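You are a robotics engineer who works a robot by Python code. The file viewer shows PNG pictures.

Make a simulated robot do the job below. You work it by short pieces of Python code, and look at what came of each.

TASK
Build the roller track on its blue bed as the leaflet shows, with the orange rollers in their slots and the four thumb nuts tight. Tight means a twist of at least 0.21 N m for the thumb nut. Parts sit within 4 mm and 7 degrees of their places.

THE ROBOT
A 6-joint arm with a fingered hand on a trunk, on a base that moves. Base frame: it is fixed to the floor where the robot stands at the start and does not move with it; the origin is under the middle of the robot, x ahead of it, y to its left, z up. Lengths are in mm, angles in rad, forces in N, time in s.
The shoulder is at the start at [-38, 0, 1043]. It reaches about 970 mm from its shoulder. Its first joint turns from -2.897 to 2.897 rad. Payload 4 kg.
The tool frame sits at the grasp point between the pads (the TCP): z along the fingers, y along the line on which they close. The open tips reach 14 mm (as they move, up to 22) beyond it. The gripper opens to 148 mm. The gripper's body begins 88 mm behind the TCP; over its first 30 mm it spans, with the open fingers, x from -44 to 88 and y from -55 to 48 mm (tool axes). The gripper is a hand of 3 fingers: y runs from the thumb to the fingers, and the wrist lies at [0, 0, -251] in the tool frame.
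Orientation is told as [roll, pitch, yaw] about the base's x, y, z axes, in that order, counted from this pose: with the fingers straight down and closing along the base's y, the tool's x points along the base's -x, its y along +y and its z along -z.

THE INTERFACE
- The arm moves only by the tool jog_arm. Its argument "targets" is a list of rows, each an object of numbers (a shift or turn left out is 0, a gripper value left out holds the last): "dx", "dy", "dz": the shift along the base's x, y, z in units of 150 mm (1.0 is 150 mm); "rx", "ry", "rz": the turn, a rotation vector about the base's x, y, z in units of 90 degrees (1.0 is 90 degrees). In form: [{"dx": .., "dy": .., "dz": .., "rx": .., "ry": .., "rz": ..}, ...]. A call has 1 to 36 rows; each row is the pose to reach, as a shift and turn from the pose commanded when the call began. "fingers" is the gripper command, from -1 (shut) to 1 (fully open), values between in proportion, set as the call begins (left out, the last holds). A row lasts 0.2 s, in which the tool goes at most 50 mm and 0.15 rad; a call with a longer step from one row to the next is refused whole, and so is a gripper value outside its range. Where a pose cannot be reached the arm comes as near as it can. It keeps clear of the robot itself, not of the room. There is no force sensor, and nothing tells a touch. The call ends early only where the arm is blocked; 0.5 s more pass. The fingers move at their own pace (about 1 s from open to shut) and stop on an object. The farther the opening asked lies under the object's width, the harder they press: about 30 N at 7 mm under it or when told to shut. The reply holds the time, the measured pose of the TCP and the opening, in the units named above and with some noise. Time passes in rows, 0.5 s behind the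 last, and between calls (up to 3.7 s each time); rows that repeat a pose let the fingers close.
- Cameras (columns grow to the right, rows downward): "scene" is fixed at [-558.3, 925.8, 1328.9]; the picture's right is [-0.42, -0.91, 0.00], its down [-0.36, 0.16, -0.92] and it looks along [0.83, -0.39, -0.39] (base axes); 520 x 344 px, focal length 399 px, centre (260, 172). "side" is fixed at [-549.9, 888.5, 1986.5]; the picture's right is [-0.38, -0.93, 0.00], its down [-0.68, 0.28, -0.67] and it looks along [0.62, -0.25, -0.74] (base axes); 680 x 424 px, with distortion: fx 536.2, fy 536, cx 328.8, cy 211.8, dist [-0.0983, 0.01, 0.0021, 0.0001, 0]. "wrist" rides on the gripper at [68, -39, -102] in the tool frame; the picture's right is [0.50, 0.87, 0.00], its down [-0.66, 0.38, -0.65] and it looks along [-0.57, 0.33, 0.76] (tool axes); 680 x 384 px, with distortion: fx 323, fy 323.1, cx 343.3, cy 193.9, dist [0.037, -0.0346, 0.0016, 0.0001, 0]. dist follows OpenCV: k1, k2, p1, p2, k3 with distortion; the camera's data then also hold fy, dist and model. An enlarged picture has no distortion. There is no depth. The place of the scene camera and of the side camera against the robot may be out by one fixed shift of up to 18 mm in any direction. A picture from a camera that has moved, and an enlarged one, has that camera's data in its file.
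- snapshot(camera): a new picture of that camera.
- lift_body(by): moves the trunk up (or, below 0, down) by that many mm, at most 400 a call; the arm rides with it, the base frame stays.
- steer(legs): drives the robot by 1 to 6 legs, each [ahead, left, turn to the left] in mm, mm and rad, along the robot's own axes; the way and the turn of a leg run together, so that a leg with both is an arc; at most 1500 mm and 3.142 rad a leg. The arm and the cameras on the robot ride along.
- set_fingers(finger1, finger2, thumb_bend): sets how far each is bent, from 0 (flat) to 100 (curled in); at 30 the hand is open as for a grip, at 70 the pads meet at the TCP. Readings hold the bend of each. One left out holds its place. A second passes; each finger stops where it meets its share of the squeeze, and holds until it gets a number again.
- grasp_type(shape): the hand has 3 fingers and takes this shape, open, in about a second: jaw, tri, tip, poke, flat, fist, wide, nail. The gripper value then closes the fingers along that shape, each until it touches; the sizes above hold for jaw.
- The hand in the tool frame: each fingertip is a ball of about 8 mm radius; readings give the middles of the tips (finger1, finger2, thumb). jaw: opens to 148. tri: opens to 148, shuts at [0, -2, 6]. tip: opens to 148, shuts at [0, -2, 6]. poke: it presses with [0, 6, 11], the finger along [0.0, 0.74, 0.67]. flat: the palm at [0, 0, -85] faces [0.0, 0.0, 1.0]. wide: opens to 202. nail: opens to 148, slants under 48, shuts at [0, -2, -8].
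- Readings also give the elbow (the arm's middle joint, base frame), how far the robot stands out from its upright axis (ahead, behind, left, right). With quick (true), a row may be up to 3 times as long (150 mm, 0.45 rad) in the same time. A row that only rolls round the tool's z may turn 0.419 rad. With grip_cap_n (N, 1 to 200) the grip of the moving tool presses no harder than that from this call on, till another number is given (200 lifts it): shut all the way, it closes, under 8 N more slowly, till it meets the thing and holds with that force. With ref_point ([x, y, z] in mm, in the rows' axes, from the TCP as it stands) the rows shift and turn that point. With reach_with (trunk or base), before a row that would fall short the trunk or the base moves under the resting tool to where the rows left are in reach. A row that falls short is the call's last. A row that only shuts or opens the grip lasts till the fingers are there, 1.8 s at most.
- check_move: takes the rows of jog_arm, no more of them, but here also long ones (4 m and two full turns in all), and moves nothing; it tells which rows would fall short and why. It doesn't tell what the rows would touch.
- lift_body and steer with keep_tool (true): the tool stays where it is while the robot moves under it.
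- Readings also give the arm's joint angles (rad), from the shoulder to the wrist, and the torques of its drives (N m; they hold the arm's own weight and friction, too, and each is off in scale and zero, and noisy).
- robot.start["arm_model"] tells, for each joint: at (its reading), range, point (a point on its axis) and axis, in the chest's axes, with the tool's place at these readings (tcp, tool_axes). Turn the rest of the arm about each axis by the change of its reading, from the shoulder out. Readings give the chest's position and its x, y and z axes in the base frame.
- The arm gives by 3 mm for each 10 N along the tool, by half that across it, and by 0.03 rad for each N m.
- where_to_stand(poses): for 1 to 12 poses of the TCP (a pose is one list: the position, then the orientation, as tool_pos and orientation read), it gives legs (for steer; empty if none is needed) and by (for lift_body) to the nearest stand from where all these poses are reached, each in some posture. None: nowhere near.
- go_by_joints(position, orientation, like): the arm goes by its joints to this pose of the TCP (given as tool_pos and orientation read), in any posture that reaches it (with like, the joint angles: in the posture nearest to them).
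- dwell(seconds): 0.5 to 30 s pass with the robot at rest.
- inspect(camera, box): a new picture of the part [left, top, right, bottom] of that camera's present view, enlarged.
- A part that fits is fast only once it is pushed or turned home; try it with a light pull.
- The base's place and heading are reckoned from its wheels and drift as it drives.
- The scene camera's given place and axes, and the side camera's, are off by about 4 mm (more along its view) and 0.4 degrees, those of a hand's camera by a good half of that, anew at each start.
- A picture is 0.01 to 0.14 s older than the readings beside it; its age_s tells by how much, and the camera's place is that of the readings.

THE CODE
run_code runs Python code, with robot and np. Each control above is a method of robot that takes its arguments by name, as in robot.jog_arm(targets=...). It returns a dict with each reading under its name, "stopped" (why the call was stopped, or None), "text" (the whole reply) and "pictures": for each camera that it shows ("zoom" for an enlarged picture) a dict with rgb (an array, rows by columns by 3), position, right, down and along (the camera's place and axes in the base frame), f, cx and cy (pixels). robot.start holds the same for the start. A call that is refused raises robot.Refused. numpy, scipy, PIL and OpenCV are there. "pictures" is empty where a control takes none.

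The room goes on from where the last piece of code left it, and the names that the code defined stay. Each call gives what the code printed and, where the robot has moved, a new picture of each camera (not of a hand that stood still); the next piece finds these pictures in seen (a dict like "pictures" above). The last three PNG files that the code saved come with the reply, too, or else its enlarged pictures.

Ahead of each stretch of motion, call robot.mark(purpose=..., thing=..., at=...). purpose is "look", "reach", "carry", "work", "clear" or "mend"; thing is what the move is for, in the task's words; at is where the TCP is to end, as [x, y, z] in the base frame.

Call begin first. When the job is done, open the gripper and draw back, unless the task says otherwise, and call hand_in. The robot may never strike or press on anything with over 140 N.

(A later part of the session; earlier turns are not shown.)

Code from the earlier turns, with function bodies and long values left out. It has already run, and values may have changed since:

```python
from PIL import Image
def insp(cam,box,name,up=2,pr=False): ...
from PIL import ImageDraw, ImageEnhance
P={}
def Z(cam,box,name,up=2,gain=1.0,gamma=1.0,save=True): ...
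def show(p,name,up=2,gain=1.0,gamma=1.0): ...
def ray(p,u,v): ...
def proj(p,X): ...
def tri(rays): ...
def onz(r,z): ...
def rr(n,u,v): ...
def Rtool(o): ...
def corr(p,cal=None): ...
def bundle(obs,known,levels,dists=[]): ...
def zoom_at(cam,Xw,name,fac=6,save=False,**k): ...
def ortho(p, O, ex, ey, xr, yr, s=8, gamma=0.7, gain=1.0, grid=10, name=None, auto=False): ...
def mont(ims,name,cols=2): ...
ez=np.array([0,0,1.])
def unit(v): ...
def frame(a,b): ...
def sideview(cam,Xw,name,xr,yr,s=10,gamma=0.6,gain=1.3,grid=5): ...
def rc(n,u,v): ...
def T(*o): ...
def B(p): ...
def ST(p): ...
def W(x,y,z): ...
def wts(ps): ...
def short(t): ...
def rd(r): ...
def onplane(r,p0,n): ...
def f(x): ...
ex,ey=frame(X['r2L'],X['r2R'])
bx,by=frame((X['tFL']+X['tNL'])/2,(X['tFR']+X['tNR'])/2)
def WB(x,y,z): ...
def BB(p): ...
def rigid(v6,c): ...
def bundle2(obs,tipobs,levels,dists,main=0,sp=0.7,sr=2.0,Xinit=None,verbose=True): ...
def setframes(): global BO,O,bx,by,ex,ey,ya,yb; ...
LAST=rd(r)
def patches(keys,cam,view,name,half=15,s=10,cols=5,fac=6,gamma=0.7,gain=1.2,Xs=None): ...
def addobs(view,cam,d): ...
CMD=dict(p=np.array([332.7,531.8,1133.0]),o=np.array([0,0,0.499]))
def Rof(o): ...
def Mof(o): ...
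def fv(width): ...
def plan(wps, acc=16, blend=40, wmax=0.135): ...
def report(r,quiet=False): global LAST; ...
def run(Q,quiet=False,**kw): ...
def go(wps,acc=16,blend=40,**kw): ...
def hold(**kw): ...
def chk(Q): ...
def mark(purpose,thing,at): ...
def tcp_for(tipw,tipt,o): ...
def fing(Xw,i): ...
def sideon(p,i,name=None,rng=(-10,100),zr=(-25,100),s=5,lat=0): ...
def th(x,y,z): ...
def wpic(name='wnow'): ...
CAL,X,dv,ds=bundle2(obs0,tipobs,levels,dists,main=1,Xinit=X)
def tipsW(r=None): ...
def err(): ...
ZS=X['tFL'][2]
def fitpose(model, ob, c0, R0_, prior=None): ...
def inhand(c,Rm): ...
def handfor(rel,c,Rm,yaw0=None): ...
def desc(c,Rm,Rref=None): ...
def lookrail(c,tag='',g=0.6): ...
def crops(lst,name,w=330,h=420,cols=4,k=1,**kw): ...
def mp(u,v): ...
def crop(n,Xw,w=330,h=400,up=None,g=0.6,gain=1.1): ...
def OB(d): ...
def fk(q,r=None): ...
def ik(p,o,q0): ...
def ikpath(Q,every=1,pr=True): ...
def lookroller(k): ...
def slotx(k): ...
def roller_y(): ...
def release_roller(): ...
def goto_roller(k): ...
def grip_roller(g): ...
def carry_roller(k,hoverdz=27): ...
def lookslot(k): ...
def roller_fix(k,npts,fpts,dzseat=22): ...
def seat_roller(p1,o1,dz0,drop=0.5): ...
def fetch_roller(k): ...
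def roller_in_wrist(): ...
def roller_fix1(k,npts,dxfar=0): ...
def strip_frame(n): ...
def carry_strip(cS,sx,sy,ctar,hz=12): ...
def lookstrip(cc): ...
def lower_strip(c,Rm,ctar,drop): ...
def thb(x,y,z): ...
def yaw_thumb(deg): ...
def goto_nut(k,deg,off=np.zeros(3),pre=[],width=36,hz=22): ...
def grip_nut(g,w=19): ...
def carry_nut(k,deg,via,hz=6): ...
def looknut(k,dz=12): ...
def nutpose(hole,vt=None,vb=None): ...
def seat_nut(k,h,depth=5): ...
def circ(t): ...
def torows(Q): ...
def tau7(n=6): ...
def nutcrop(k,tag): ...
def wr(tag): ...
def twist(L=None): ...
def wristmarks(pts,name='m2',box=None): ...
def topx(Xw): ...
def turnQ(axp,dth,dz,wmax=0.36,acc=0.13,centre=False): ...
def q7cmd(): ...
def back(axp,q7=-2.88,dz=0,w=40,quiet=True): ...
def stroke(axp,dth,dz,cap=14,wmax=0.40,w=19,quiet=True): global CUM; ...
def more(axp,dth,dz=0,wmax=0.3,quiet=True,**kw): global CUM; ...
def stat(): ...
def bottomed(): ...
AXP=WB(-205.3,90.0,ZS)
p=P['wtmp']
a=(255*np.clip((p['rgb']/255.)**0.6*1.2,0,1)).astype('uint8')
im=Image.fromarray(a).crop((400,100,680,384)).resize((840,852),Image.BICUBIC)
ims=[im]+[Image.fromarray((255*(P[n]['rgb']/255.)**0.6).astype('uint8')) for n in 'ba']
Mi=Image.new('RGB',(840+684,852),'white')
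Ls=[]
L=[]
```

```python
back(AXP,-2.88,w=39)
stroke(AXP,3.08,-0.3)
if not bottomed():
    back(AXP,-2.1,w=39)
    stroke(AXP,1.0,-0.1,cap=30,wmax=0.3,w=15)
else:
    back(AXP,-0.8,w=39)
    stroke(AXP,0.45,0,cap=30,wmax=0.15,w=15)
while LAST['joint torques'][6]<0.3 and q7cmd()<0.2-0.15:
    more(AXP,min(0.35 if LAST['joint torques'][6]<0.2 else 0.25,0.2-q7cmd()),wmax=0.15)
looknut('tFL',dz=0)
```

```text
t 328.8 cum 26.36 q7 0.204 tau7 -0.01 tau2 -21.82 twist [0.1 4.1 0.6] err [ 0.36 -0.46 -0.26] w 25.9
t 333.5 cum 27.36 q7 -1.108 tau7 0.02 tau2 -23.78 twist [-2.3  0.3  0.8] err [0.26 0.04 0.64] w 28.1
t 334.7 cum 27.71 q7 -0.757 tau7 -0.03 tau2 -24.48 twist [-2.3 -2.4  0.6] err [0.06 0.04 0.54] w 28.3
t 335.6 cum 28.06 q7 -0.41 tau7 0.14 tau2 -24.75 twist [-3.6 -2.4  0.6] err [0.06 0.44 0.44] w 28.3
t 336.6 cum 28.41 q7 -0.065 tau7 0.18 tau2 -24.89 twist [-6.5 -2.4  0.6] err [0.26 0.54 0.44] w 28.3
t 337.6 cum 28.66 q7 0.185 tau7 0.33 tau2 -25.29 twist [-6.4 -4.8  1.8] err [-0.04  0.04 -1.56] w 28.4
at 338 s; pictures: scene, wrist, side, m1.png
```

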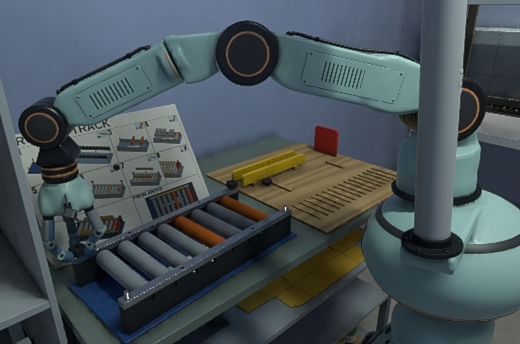

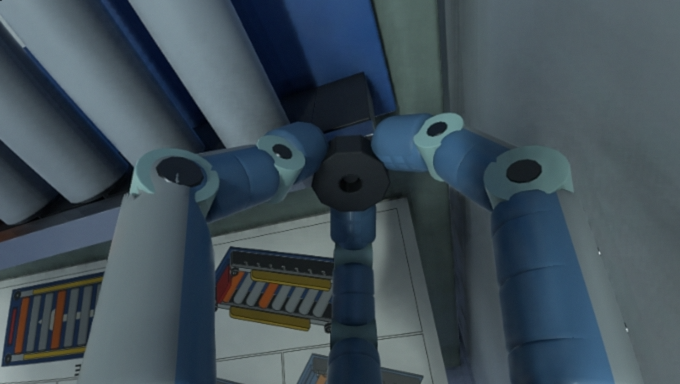

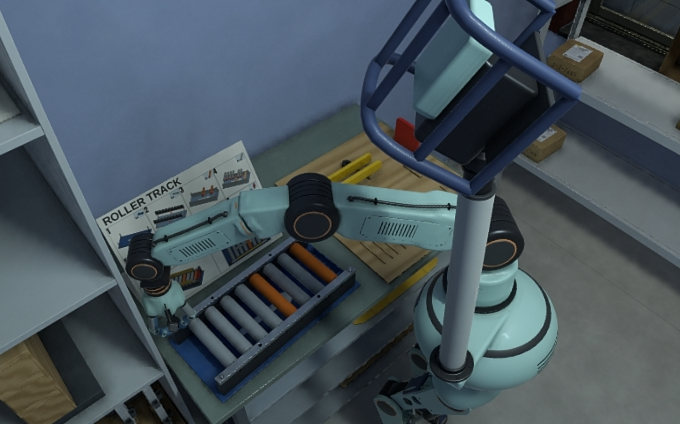

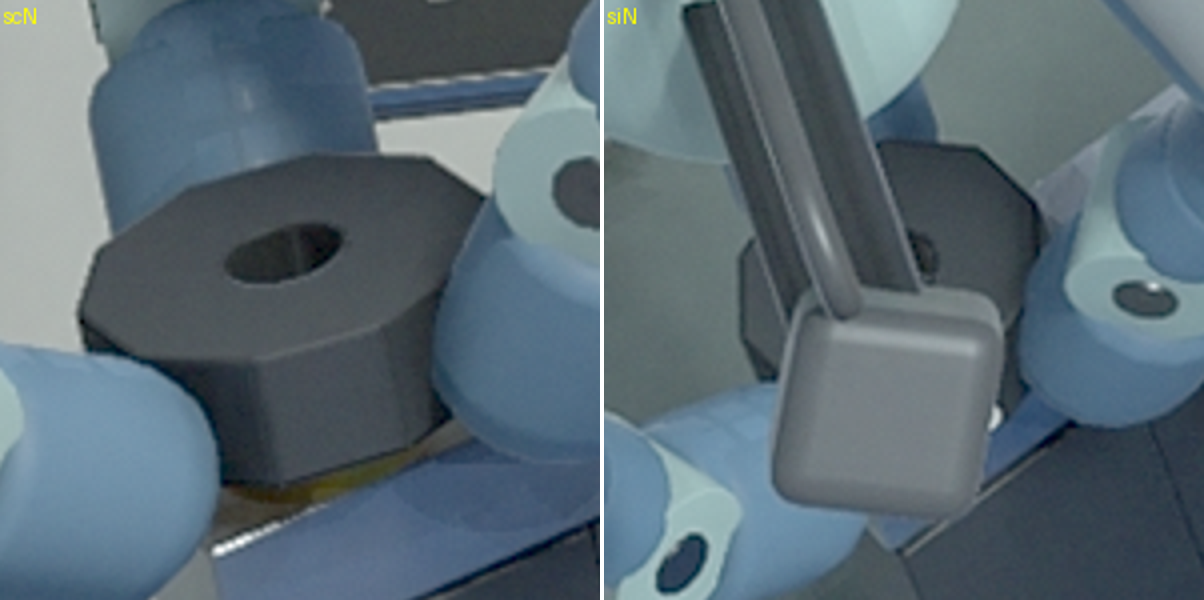

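```python
more(AXP,0.22,wmax=0.12,quiet=False)
print(B(X['nB']),B(X['nA']))
```

```text
t 338.5 stop None pos [185.0, 986.1, 890.6] err [-0.04 -0.06 -1.56] rot [-3.12  2.51 15.82]  w 28.5 
  tips [[17.4, 7.6, 3.7], [-16.0, 11.1, 3.1], [0.6, -19.2, 4.0]] bend [65.0, 65.0, 63.0] q [-0.77, 1.119, 0.0, 0.784, -0.082, 1.164, 0.396] tau [-0.58, -24.59, 0.35, -11.66, -0.17, -0.25, 0.52]
t 338.5 cum 28.88 q7 0.396 tau7 0.52 tau2 -24.59 twist [-6.4 -4.8  1.8] err [-0.04 -0.06 -1.56] w 28.5
[189.76 -29.47 825.69] [  55.27 -139.02  825.71]
at 339 s; pictures: scene, wrist, side
```

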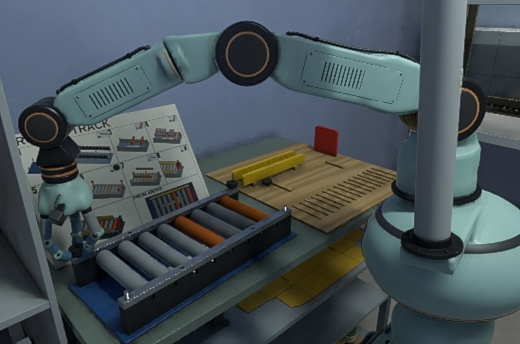

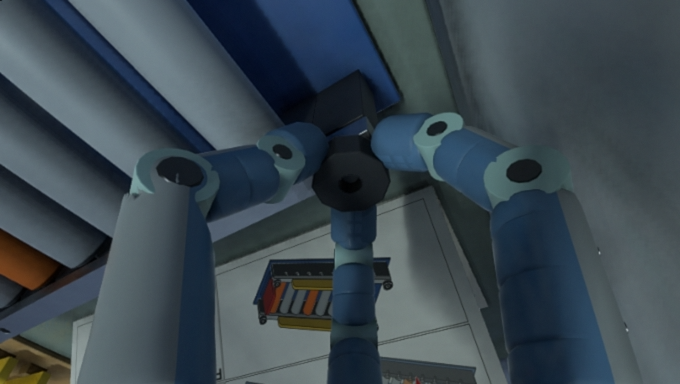

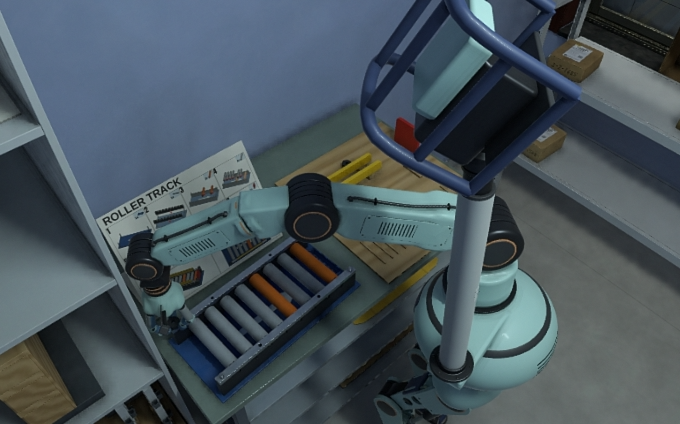

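```python
p0=CMD['p'].copy()
mark('clear','thumb nut',p0+ez*35)
hold(fingers=fv(38))
y1=yaw_thumb(330)
g=goto_nut('nB',330,off=ey*3+ez*1.0,pre=[(p0+ez*17+ex*0.5,None,10,5),(p0+ez*50+ex*12,None,28),(W(-120,-175,948),[0,0,y1],45)],width=38,hz=25)
Z('wrist',[200,20,500,240],'wN',save=False)
p=P['wN']; im=Image.fromarray((255*(p['rgb']/255.)**0.6).astype('uint8')); im=im.resize((im.width*2,im.height*2),Image.BICUBIC); d=ImageDraw.Draw(im)
def dl(d,p,pts,col,k=2): d.line([tuple(proj(corr(p),q)[0]*k) for q in pts],fill=col)
dl(d,p,[X['nB']+15*np.array([np.cos(a),np.sin(a),0]) for a in np.linspace(0,6.3,40)],'lime')
for y in(-60,-71): dl(d,p,[W(x,y,853) for x in(120,260)],'red')
im.save('m1.png')
```

```text
t 340.2 stop None pos [185.8, 986.5, 892.2] err [0.76 0.34 0.04] rot [-0.92  2.04 -1.18]  w 38.0 
  tips [[22.6, 13.1, 5.4], [-23.1, 14.4, 5.3], [0.7, -25.3, 5.0]] bend [60.0, 60.0, 59.0] q [-0.77, 1.117, 0.0, 0.782, -0.082, 1.166, 0.414] tau [-1.98, -19.96, 0.46, -7.94, 0.14, 0.03, -0.07]
rows 23 1.8954546220303274 0.6850277721943729 -1.3537241574602683 0.4145967794106603
t 345.3 stop None pos [601.0, 361.0, 851.4] err [ 0.51  0.72 -0.59] rot [-1.18 -5.88  2.74]  w 38.1 
  tips [[22.6, 13.1, 5.4], [-23.1, 14.4, 5.3], [0.7, -25.3, 5.0]] bend [60.0, 60.0, 59.0] q [0.44, 0.929, 0.0, 1.274, 0.061, 0.834, -1.351] tau [-0.23, -18.77, -0.04, -7.02, -0.01, -0.08, 0.05]
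at 345 s; pictures: scene, wrist, side, m1.png
```

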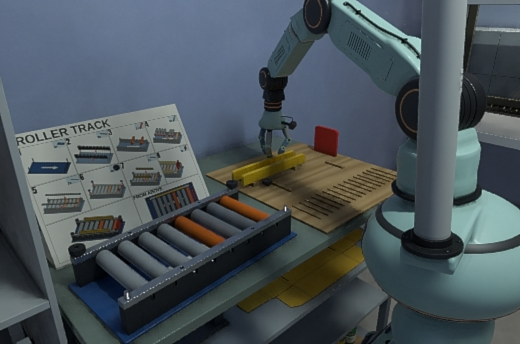

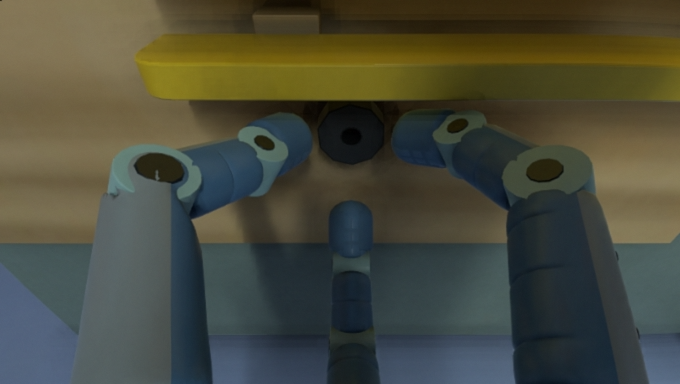

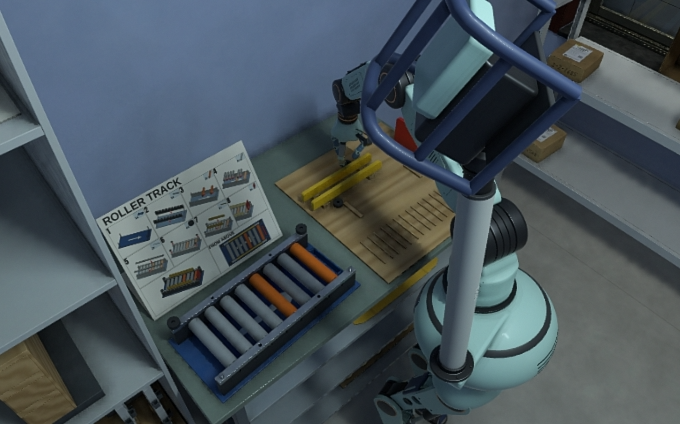

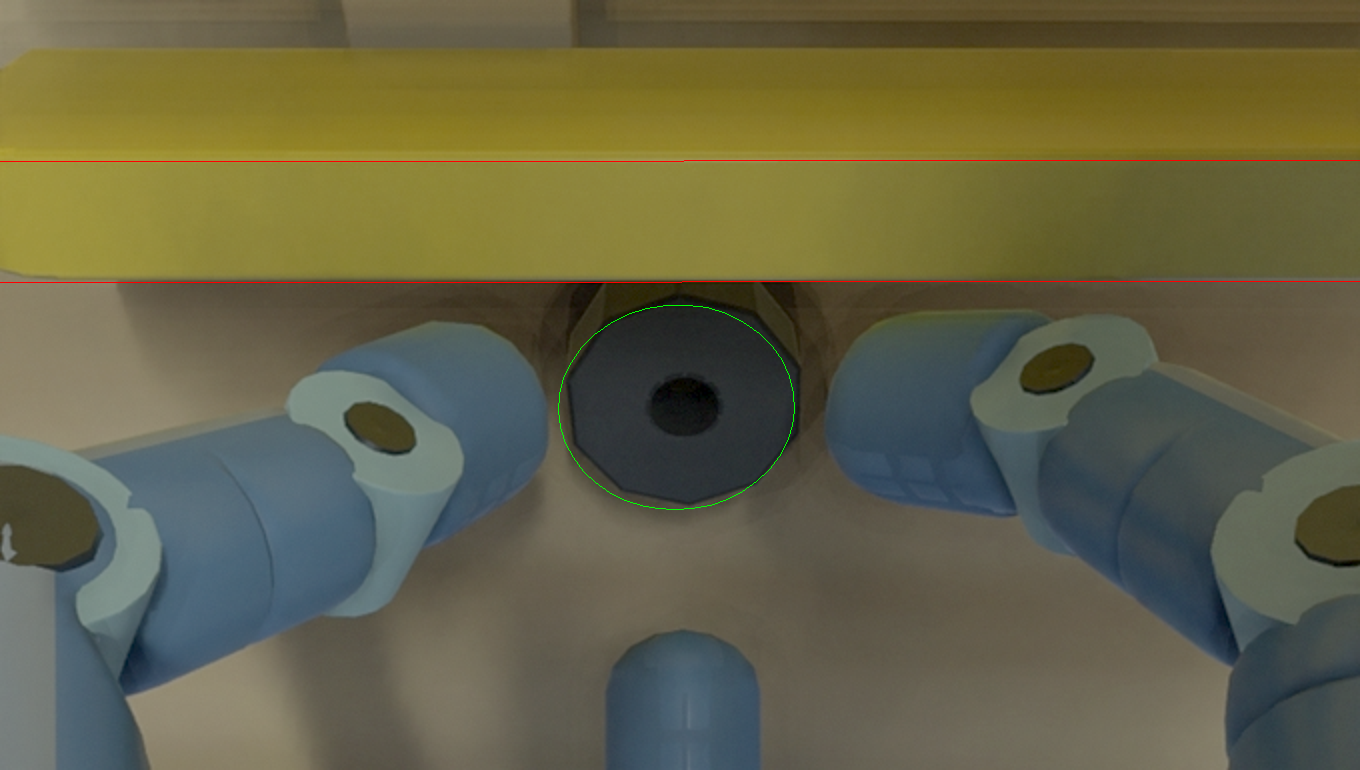

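```python
g=g-ex*0.8
grip_nut(g)
print(circ(LAST['fingertips']))
Z('wrist',[200,20,500,240],'wN2',save=False)
print('NL',B(X['tNL']))
carry_nut('tNL',50,[(W(-60,-230,948),0.45)])
looknut('tNL')
```

```text
t 346.5 stop None pos [602.1, 360.9, 827.2] err [ 1.87 -0.14  0.21] rot [-1.18 -5.88  2.74]  w 38.1 
  tips [[22.6, 13.1, 5.4], [-23.1, 14.4, 5.3], [0.7, -25.3, 5.0]] bend [60.0, 60.0, 59.0] q [0.436, 0.974, 0.0, 1.262, 0.063, 0.803, -1.351] tau [0.37, -18.73, -0.15, -6.61, 0.13, -0.03, -0.03]
t 347.4 stop None pos [601.9, 360.8, 827.6] err [ 1.67 -0.24  0.61] rot [-0.6  -8.04  2.75]  w 25.8 
  tips [[19.2, 12.4, 5.8], [-15.7, 8.6, 5.8], [0.2, -18.9, 5.0]] bend [62.0, 65.0, 64.0] q [0.436, 0.972, 0.0, 1.264, 0.063, 0.801, -1.351] tau [0.38, -18.04, -0.15, -7.1, 0.07, 0.02, 0.02]
(array([2.79, 0.94]), np.float64(20.01265880435645))
NL [-522.99 -400.68  888.46]
rows 25 2.1611672954192036 1.2623391578414243 0.5605879477385791 [-1.01  0.8   0.    1.43 -0.12  0.86 -1.25]
t 352.9 stop None pos [18.1, 917.0, 912.0] err [-0.82  0.1  -0.56] rot [ 5.37  0.4  -2.18]  w 24.3 
  tips [[19.2, 12.4, 5.8], [-14.2, 10.1, 4.6], [-0.4, -16.8, 4.8]] bend [62.0, 65.0, 64.0] q [-1.009, 0.794, 0.0, 1.436, -0.124, 0.85, -1.248] tau [-1.72, -17.75, 0.01, -7.18, 0.1, -0.06, 0.01]
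at 353 s; pictures: scene, wrist, side, m1.png
```

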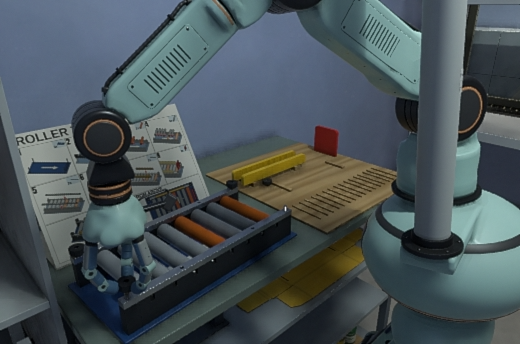

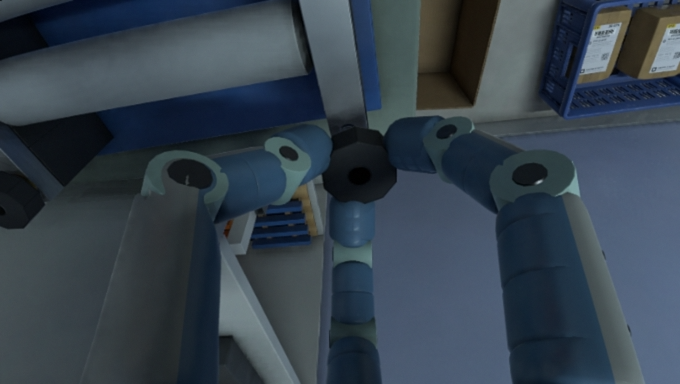

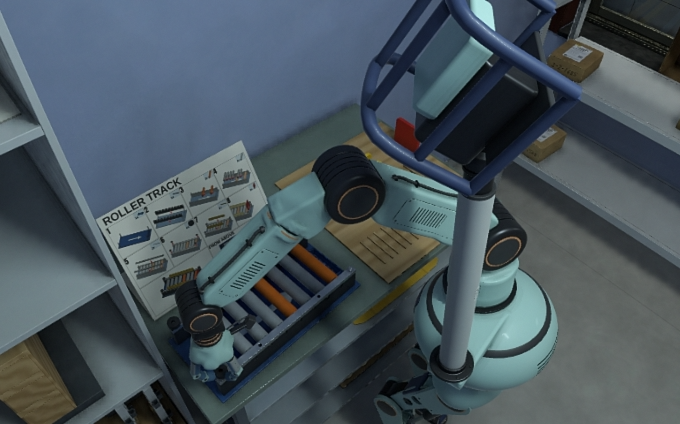

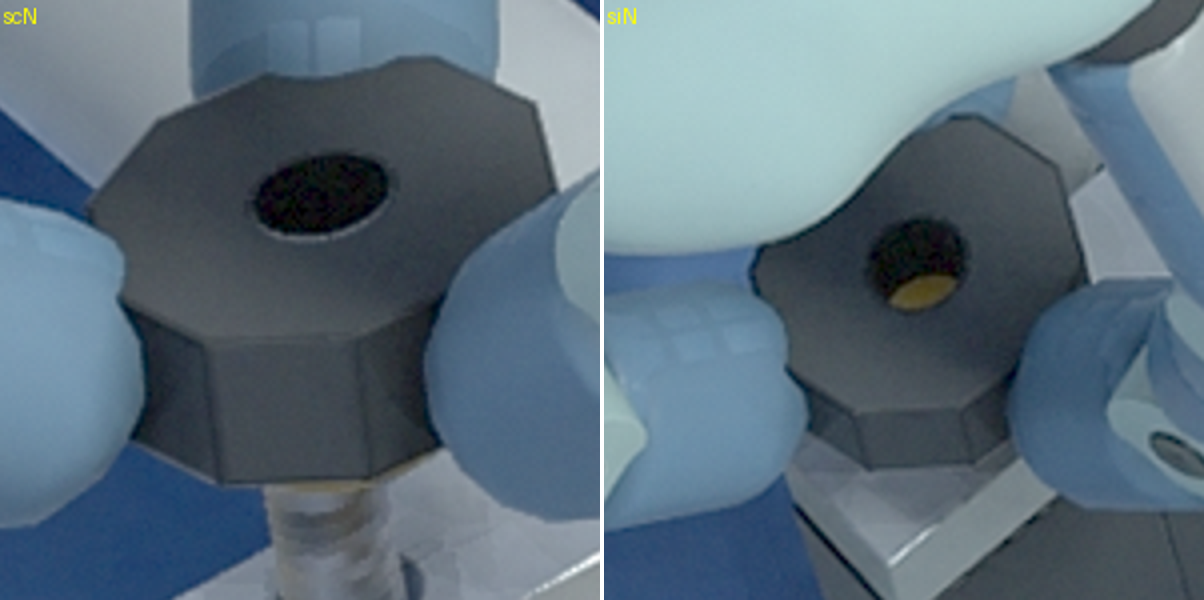

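```python
h,ax=nutpose([(322,195),(918,264)],[(204,341),(853,411)],[(220,483),(868,469)])
h,ax=nutpose([(322,195),(918,264)],[(359,337),(960,407)],[(371,479),(973,465)])
print(BB(X['tNL']),topx(X['tNL']),topx(X['tNL']-ez*8))
```

```text
edge 11.32665574662806 axis [0.05 0.   1.  ] rad [-12.85  -7.04  -0.63] [0.03, 0.03] [0.03, 0.03]
hole [-204.21  -94.47  911.78] [0.03, 0.03] hand [-205.03  -89.98  912.56] [-205.43  -90.7   912.  ]
edge 11.328003432214485 axis [ 0.06 -0.01  1.  ] rad [ -5.47 -13.46  -1.22] [0.12, 0.12] [0.03, 0.03]
hole [-204.21  -94.47  911.78] [0.03, 0.03] hand [-205.03  -89.98  912.56] [-205.43  -90.7   912.  ]
[-205.03  -89.98  888.46] [(323, 450), (918, 350)] [(338, 543), (931, 388)]
at 353 s; pictures: none, as the robot has not moved
```

```python
seat_nut('tNL',WB(-204.6,-94.6,911.8),8.2)
looknut('tNL')
```

```text
t 354.8 stop None pos [24.2, 919.7, 905.2] err [1.18 0.64 6.44] rot [ 7.82  4.88 -0.16]  w 25.2 
  tips [[17.7, 11.9, 5.7], [-14.9, 8.9, 4.0], [-0.4, -16.8, 4.8]] bend [63.0, 66.0, 64.0] q [-0.998, 0.815, 0.0, 1.419, -0.12, 0.845, -1.262] tau [-1.91, -10.62, 0.24, -3.66, 0.16, -0.21, 0.01]
at 355 s; pictures: scene, wrist, side, m1.png
```

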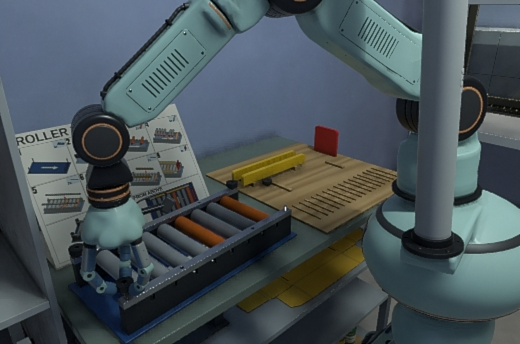

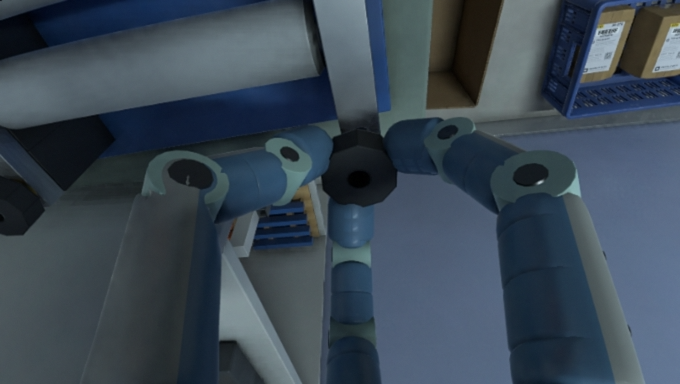

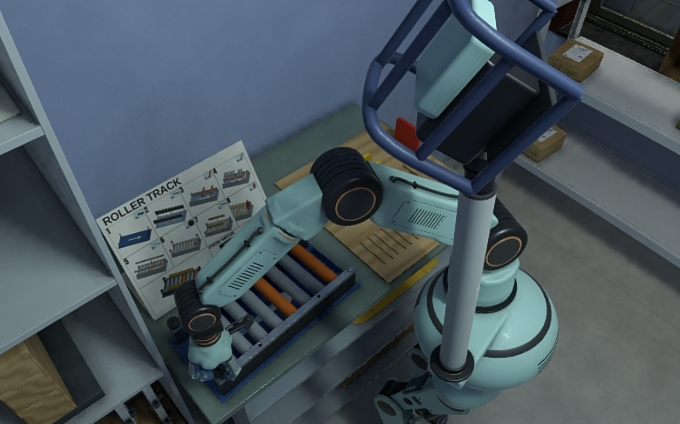

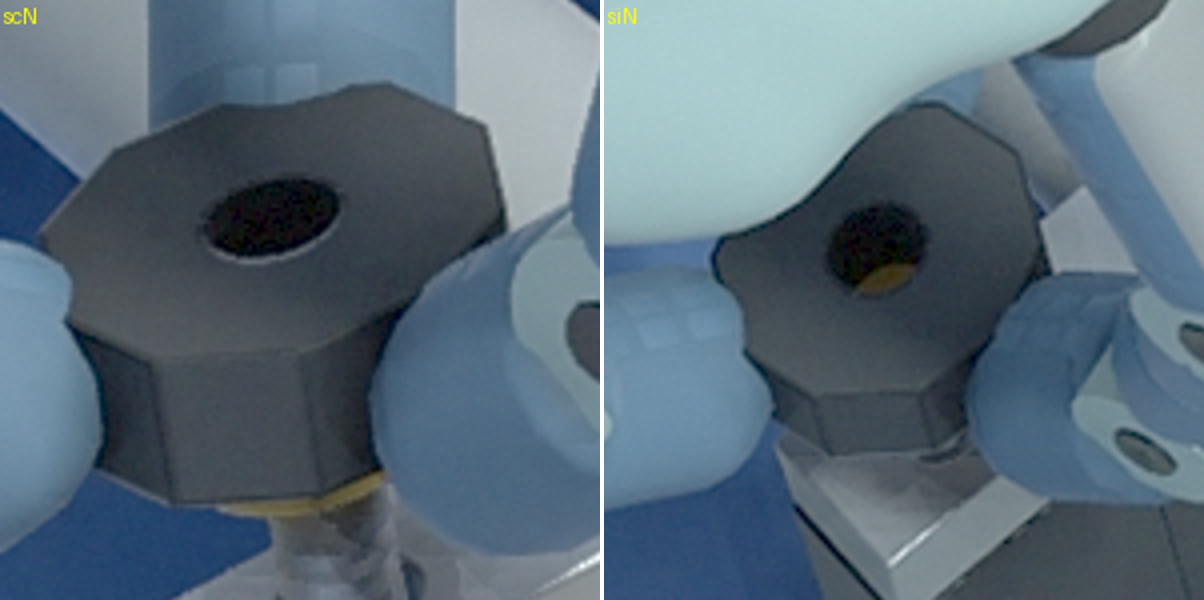

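```python
h,ax=nutpose([(272,220),(877,247)],[(150,361),(814,395)],[(171,502),(831,452)])
h,ax=nutpose([(272,220),(877,247)],[(299,350),(920,390)],[(319,497),(936,448)])
print(topx(X['tNL']+ez*17.8), BB(h-17.8*ax))
```

```text
edge 11.510398145497977 axis [0.02 0.   1.  ] rad [-13.16  -7.71   0.31] [0.14, 0.14] [0.14, 0.14]
hole [-204.89  -87.85  906.57] [0.02, 0.02] hand [-205.45  -85.37  898.76] [-205.59  -84.03  905.2 ]
edge 12.198501042908775 axis [ 0.02 -0.02  1.  ] rad [ -6.02 -14.37   0.6 ] [0.17, 0.17] [0.17, 0.17]
hole [-204.89  -87.85  906.57] [0.02, 0.02] hand [-205.45  -85.37  898.76] [-205.59  -84.03  905.2 ]
[(288, 238), (890, 265)] [-205.19  -87.5   888.78]
at 355 s; pictures: none, as the robot has not moved
```

```python
p0=CMD['p'].copy(); p1=p0+ez*8.8-by*2.2
mark('mend','thumb nut',p0-by*2.2)
go([(p0+ez*7.5,None,5,1),(p1,None,3)],acc=6)
looknut('tNL')
```

```text
t 355.9 stop None pos [21.7, 920.0, 908.0] err [0.71 1.78 0.44] rot [ 5.37  0.4  -2.18]  w 25.3 
  tips [[17.7, 11.9, 5.7], [-14.9, 8.9, 4.0], [-0.4, -16.8, 4.8]] bend [63.0, 65.0, 64.0] q [-1.002, 0.808, 0.0, 1.422, -0.124, 0.848, -1.255] tau [-2.22, -17.18, -0.02, -7.31, 0.08, 0.0, -0.06]
at 356 s; pictures: scene, wrist, side, m1.png
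```

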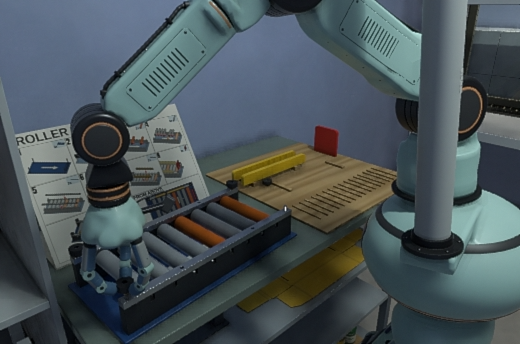

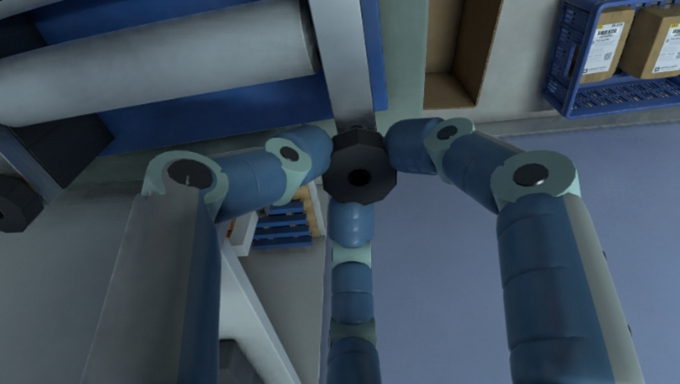

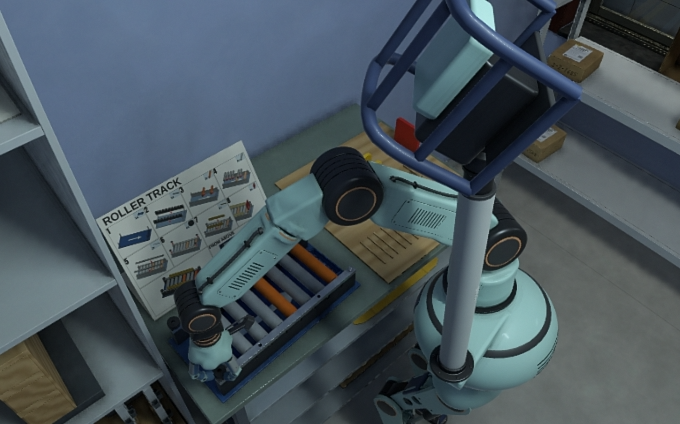

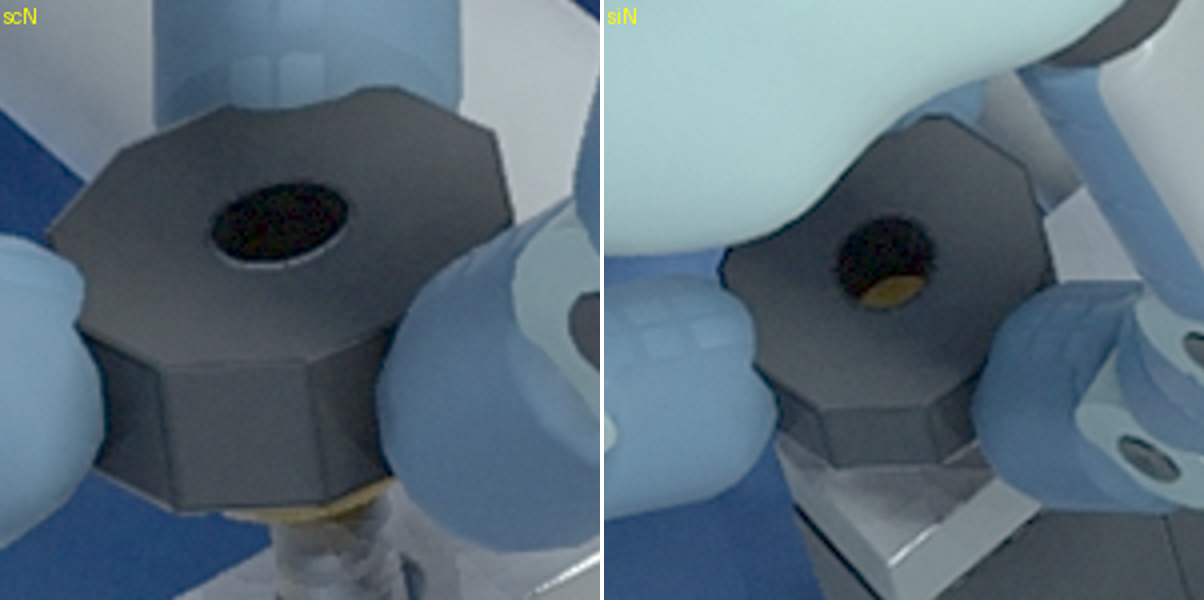

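```python
h,ax=nutpose([(280,224),(885,262)],[(158,366),(821,409)],[(177,508),(836,467)])
h,ax2=nutpose([(280,224),(885,262)],[(307,359),(927,405)],[(324,502),(942,463)])
print(BB(h-17.8*(ax+ax2)/2))
```

```text
edge 11.479448356462822 axis [0.04 0.   1.  ] rad [-13.06  -7.42   0.06] [0.09, 0.09] [0.05, 0.05]
hole [-205.49  -90.22  907.85] [0.0, 0.0] hand [-205.45  -87.57  907.56] [-206.82  -86.22  908.  ]
edge 11.57727755346702 axis [ 0.04 -0.    1.  ] rad [ -5.93 -13.96  -0.05] [0.13, 0.13] [0.16, 0.16]
hole [-205.49  -90.22  907.85] [0.0, 0.0] hand [-205.45  -87.57  907.56] [-206.82  -86.22  908.  ]
[-206.14  -90.2   890.06]
at 356 s; pictures: none, as the robot has not moved
```

```python
p0=CMD['p'].copy(); p1=p0-ez*9.8+bx*0.5
mark('carry','thumb nut',p1)
go([(p0+bx*0.5-ez*1,None,2,0.5),(p1,None,2.5)],acc=6)
looknut('tNL')
```

```text
t 357.4 stop None pos [20.9, 917.5, 898.9] err [-0.28 -0.26  1.14] rot [ 5.37  0.4  -2.18]  w 24.7 
  tips [[17.7, 11.9, 5.7], [-16.5, 9.9, 5.2], [-0.4, -16.8, 4.8]] bend [63.0, 65.0, 64.0] q [-1.002, 0.822, 0.0, 1.426, -0.124, 0.833, -1.253] tau [-1.96, -16.88, 0.38, -6.71, 0.03, 0.2, -0.05]
at 357 s; pictures: scene, wrist, side, m1.png
```

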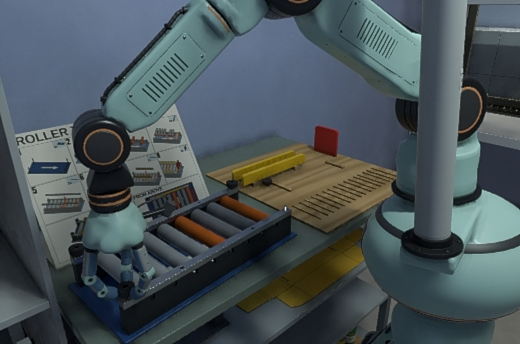

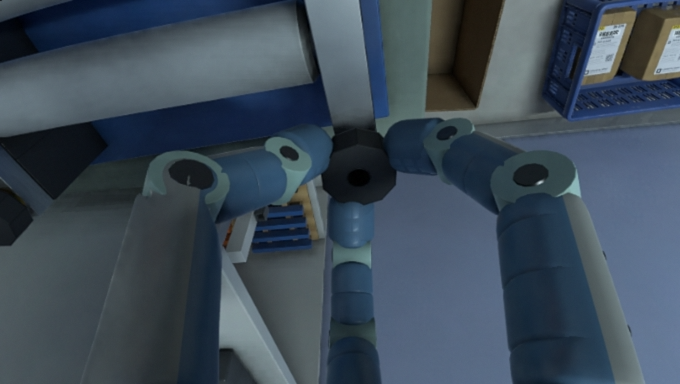

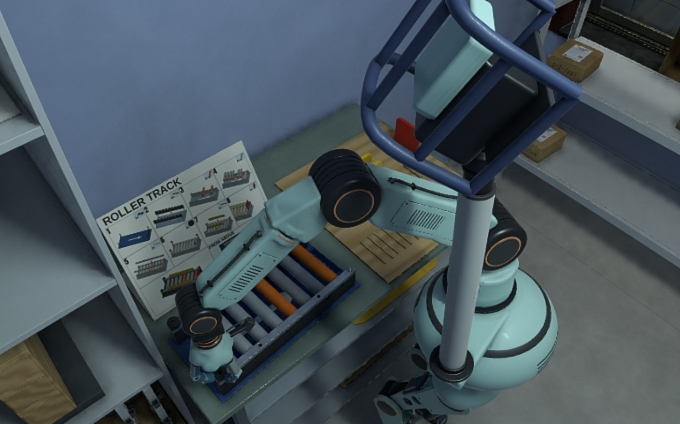

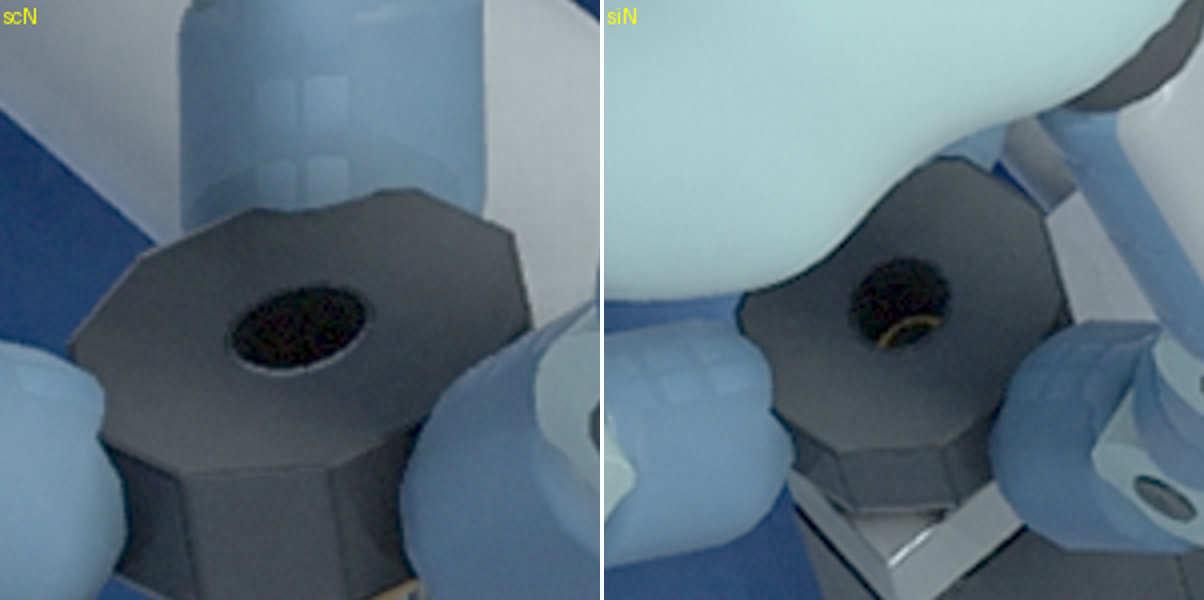

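```python
h,ax=nutpose([(301,329),(901,302)])
Q7REF=(LAST['joint angles'][6],CMD['o'][2]); CUM=0
AXP=WB(-205.0,-90.1,ZS)
mark('work','thumb nut',AXP+ez*4)
L=[]
more(AXP,2.88-q7cmd(),-1.3,wmax=0.38,grip_cap_n=14); L.append(nutcrop('tNL','s'))
for i in range(3):
    back(AXP,-2.88,w=40); L.append(nutcrop('tNL','b%d'%i))
    stroke(AXP,5.76,-1.05)
    if bottomed(): break
L.append(nutcrop('tNL','s2'))
crops(L,'m1',w=200,h=200,k=2,cols=3,g=0.55,gain=1.2); print(CMD)
```

```text
hole [-205.15  -89.99  898.74] [0.01, 0.01] hand [-204.95  -87.57  897.76] [-204.82  -87.92  898.9 ]
t 360.5 cum 4.13 q7 2.88 tau7 -0.09 tau2 -16.1 twist [ 3.8 -1.  -1.4] err [-0.75  0.21  2.04] w 24.6
t 368.9 cum 9.89 q7 2.88 tau7 -0.02 tau2 -19.07 twist [-0.4  1.8  0.9] err [-0.12 -0.43 -0.81] w 25.7
t 377.3 cum 15.65 q7 2.873 tau7 -0.01 tau2 -18.19 twist [ 1.4 -1.7 -0.3] err [-0.42  0.27 -0.06] w 27.9
t 385.5 cum 21.41 q7 2.88 tau7 0.05 tau2 -18.81 twist [ 2.6  2.1 -0.8] err [ 0.28 -0.43 -0.41] w 31.1
{'p': array([ 18.82, 916.83, 893.31]), 'o': array([ 0.  ,  0.  , -2.87])}
at 385 s; pictures: scene, wrist, side, m1.png
```

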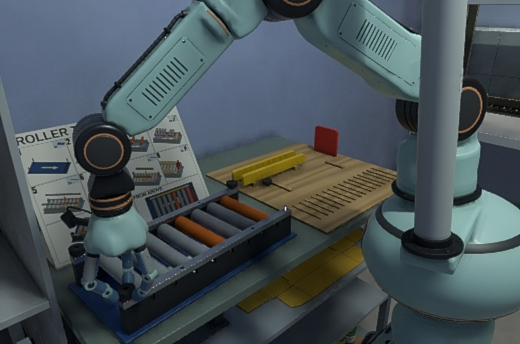

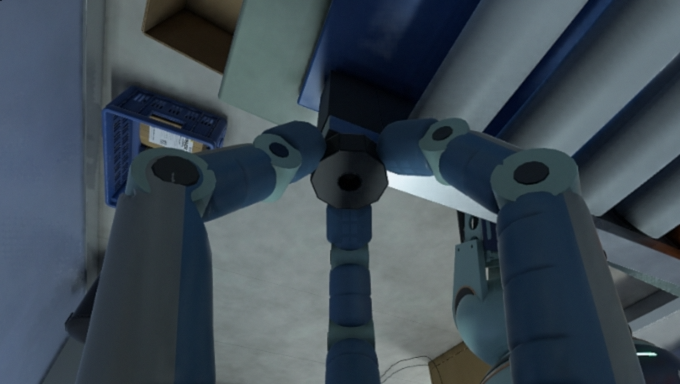

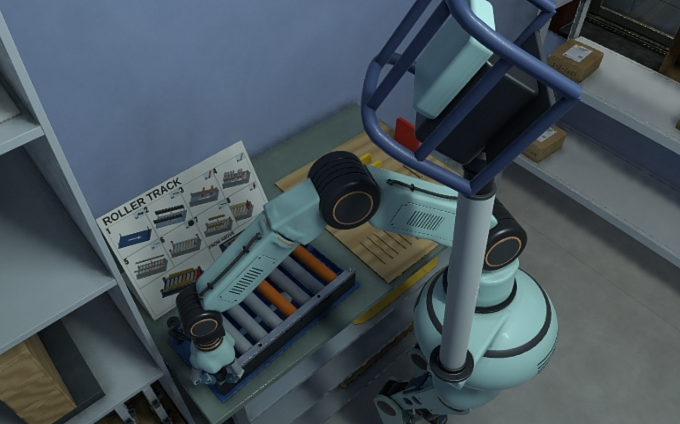

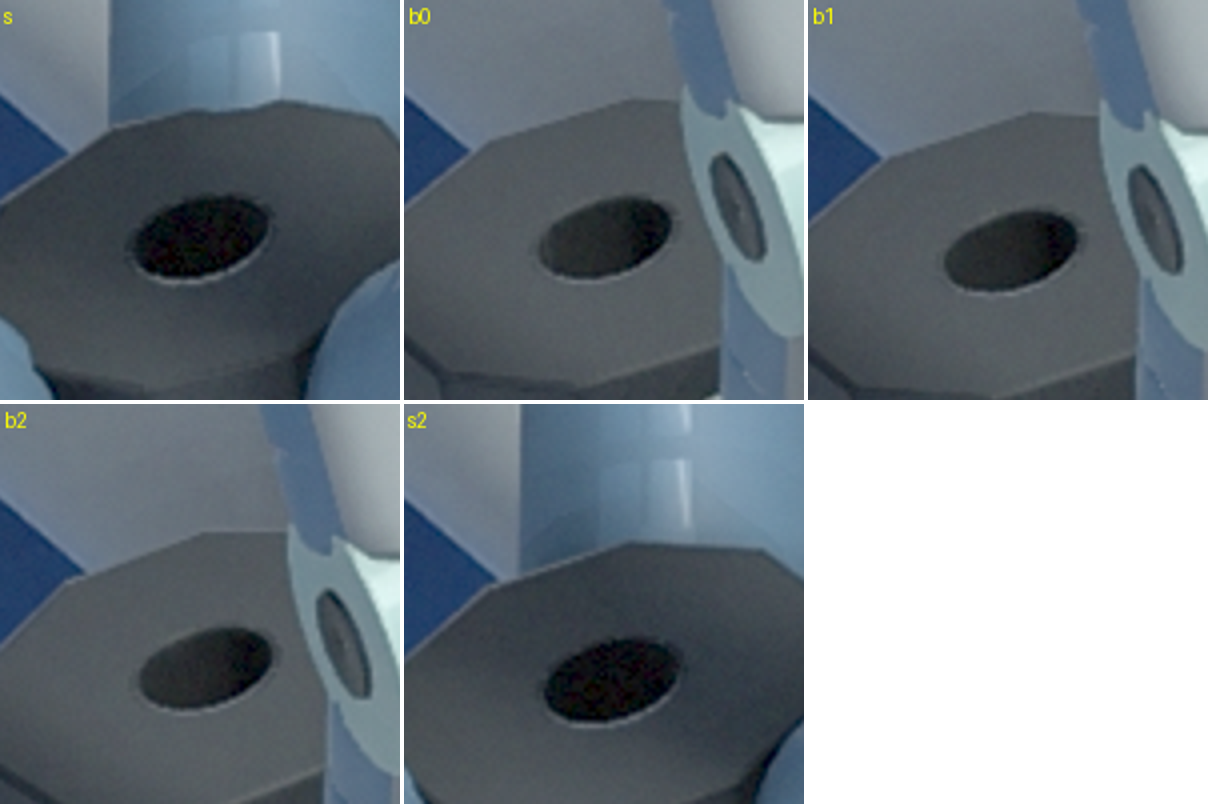

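```python
def finish(axp,q7start,first,q7max=2.88,w=40):
    back(axp,q7start,w=w)
    stroke(axp,first,-0.1,cap=30,wmax=0.3,w=15)
    est=LAST['joint torques'][6]; hi=0
    while q7cmd()<q7max-0.15:
        t=LAST['joint torques'][6]
        if t>=0.42 or (t>=0.3 and hi): break
        hi=t>=0.3
        more(axp,min(0.5 if t<0.1 else 0.35 if t<0.2 else 0.27 if t<0.3 else 0.17,q7max-q7cmd()),wmax=0.2)
back(AXP,-2.88,w=40)
stroke(AXP,5.6,-0.9)
finish(AXP,-0.7,0.45 if bottomed() else 0.9)
looknut('tNL',dz=0)
```

```text
t 393.2 cum 27.01 q7 2.724 tau7 0.05 tau2 -17.72 twist [-2.  -3.8  0.8] err [ 1.18 -1.53 -0.81] w 25.4
t 398.0 cum 27.91 q7 0.206 tau7 0.24 tau2 -20.84 twist [-15.6  -9.4  -1. ] err [ 0.88 -0.63 -1.91] w 27.5
t 399.1 cum 28.18 q7 0.471 tau7 0.47 tau2 -20.43 twist [-13.   -9.9   0. ] err [-0.02 -0.13 -1.91] w 27.5
at 399 s; pictures: scene, wrist, side, m1.png
```

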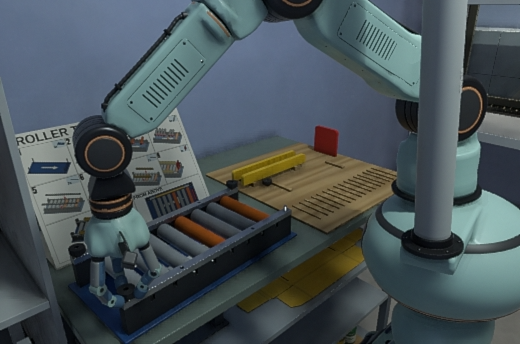

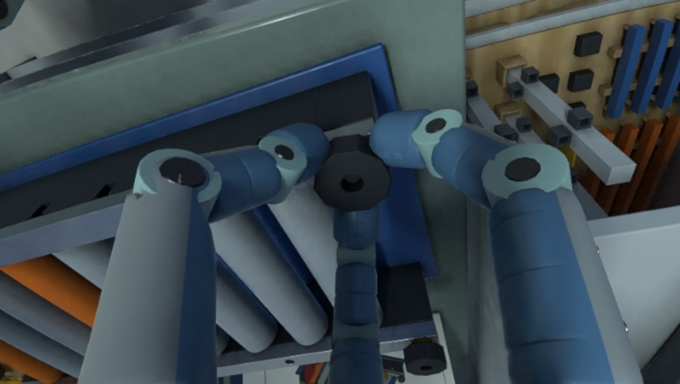

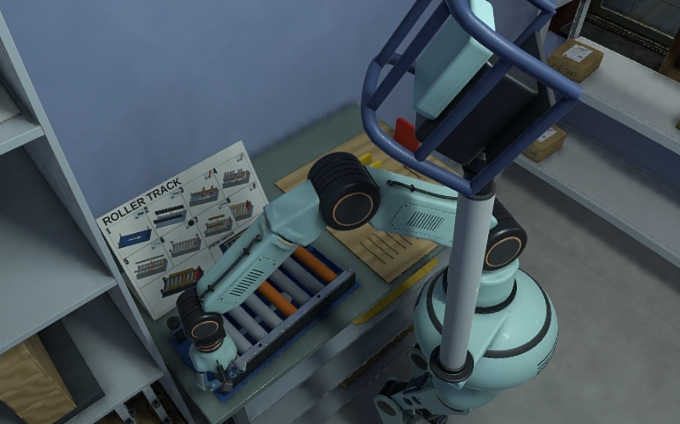

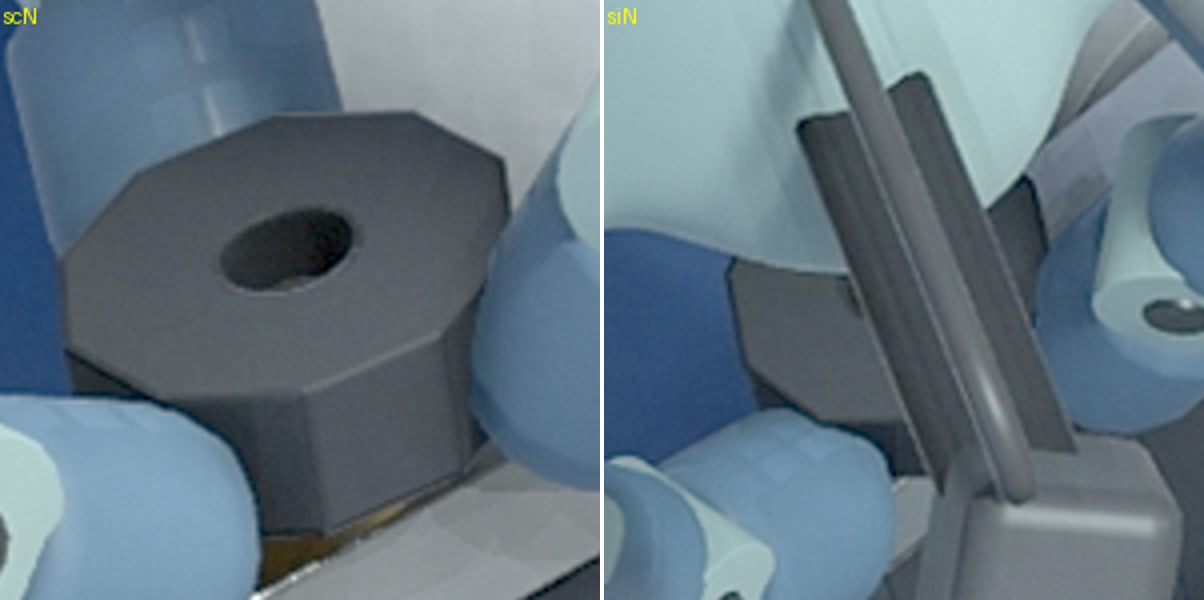

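```python
for cam in['scene','side']: zoom_at(cam,X['nA'],cam[:2]+'N')
crops([(n,X['nA']) for n in['scN','siN']],'m1',w=640,h=560,k=1,cols=2,g=0.6,gain=1.1)
```

```text
at 399 s; pictures: m1.png
```

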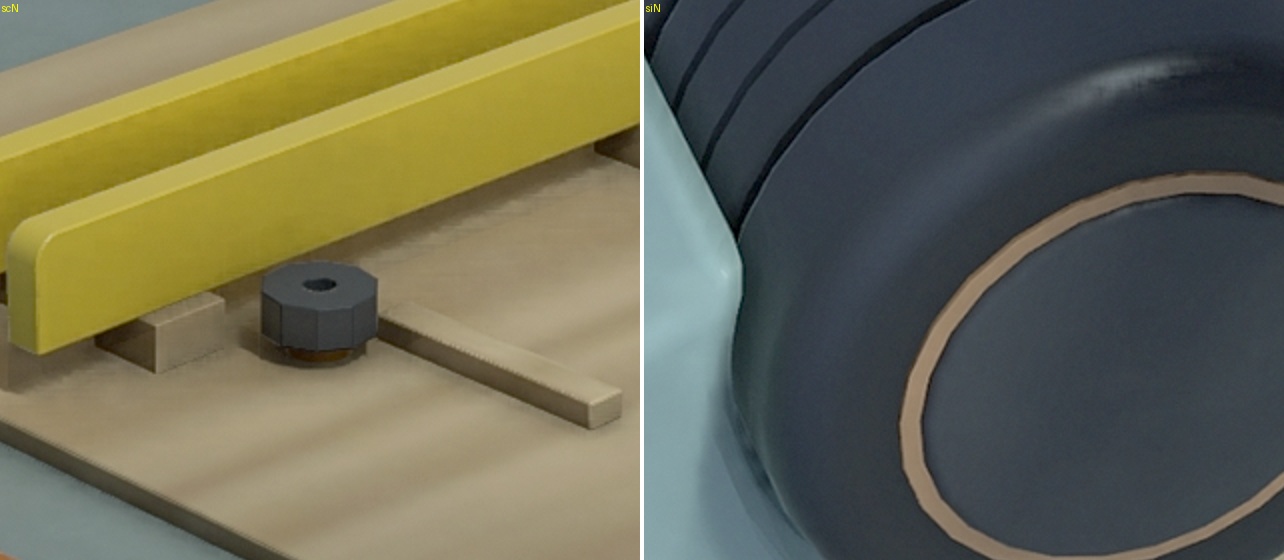

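```python
zb=807.7
def sB(u,v,z): return np.round(B(onz(rc(*mp(u,v)),z)),1)
def hgt(u,v,u2,v2):
    p=onz(rc(*mp(u,v)),zb); o,d=rc(*mp(u2,v2)); t=((p-o)[:2]@d[:2])/(d[:2]@d[:2]); return B(p),(o+d*t)[2]
print('nut',sB(319,285,825.7))
print('block corner',hgt(157,373,156,323),hgt(225,347,225,298))
print('batten',hgt(590,429,589,403),hgt(621,416,621,392))
zt=hgt(590,429,589,403)[1]
print('batten far',sB(378,313,zt),sB(408,302,zt))
print('guide bottom',sB(40,354,821.5),sB(240,277,821.5),'top',sB(55,230,853),sB(400,108,853))
```

```text
nut [  54.6 -139.3  825.7]
block corner (array([  15.06, -121.31,  807.7 ]), np.float64(821.6163601672727)) (array([  38.23, -121.79,  807.7 ]), np.float64(821.4659997284718))
batten (array([  70.41, -219.11,  807.7 ]), np.float64(814.7883193137388)) (array([  81.41, -219.38,  807.7 ]), np.float64(814.2806945194684))
batten far [  70.4 -145.   814.8] [  80.8 -145.5  814.8]
guide bottom [ -18.2 -114.8  821.5] [  50.  -115.   821.5] top [ -11.9 -114.1  853. ] [ 106.6 -116.3  853. ]
at 399 s; pictures: none, as the robot has not moved
```

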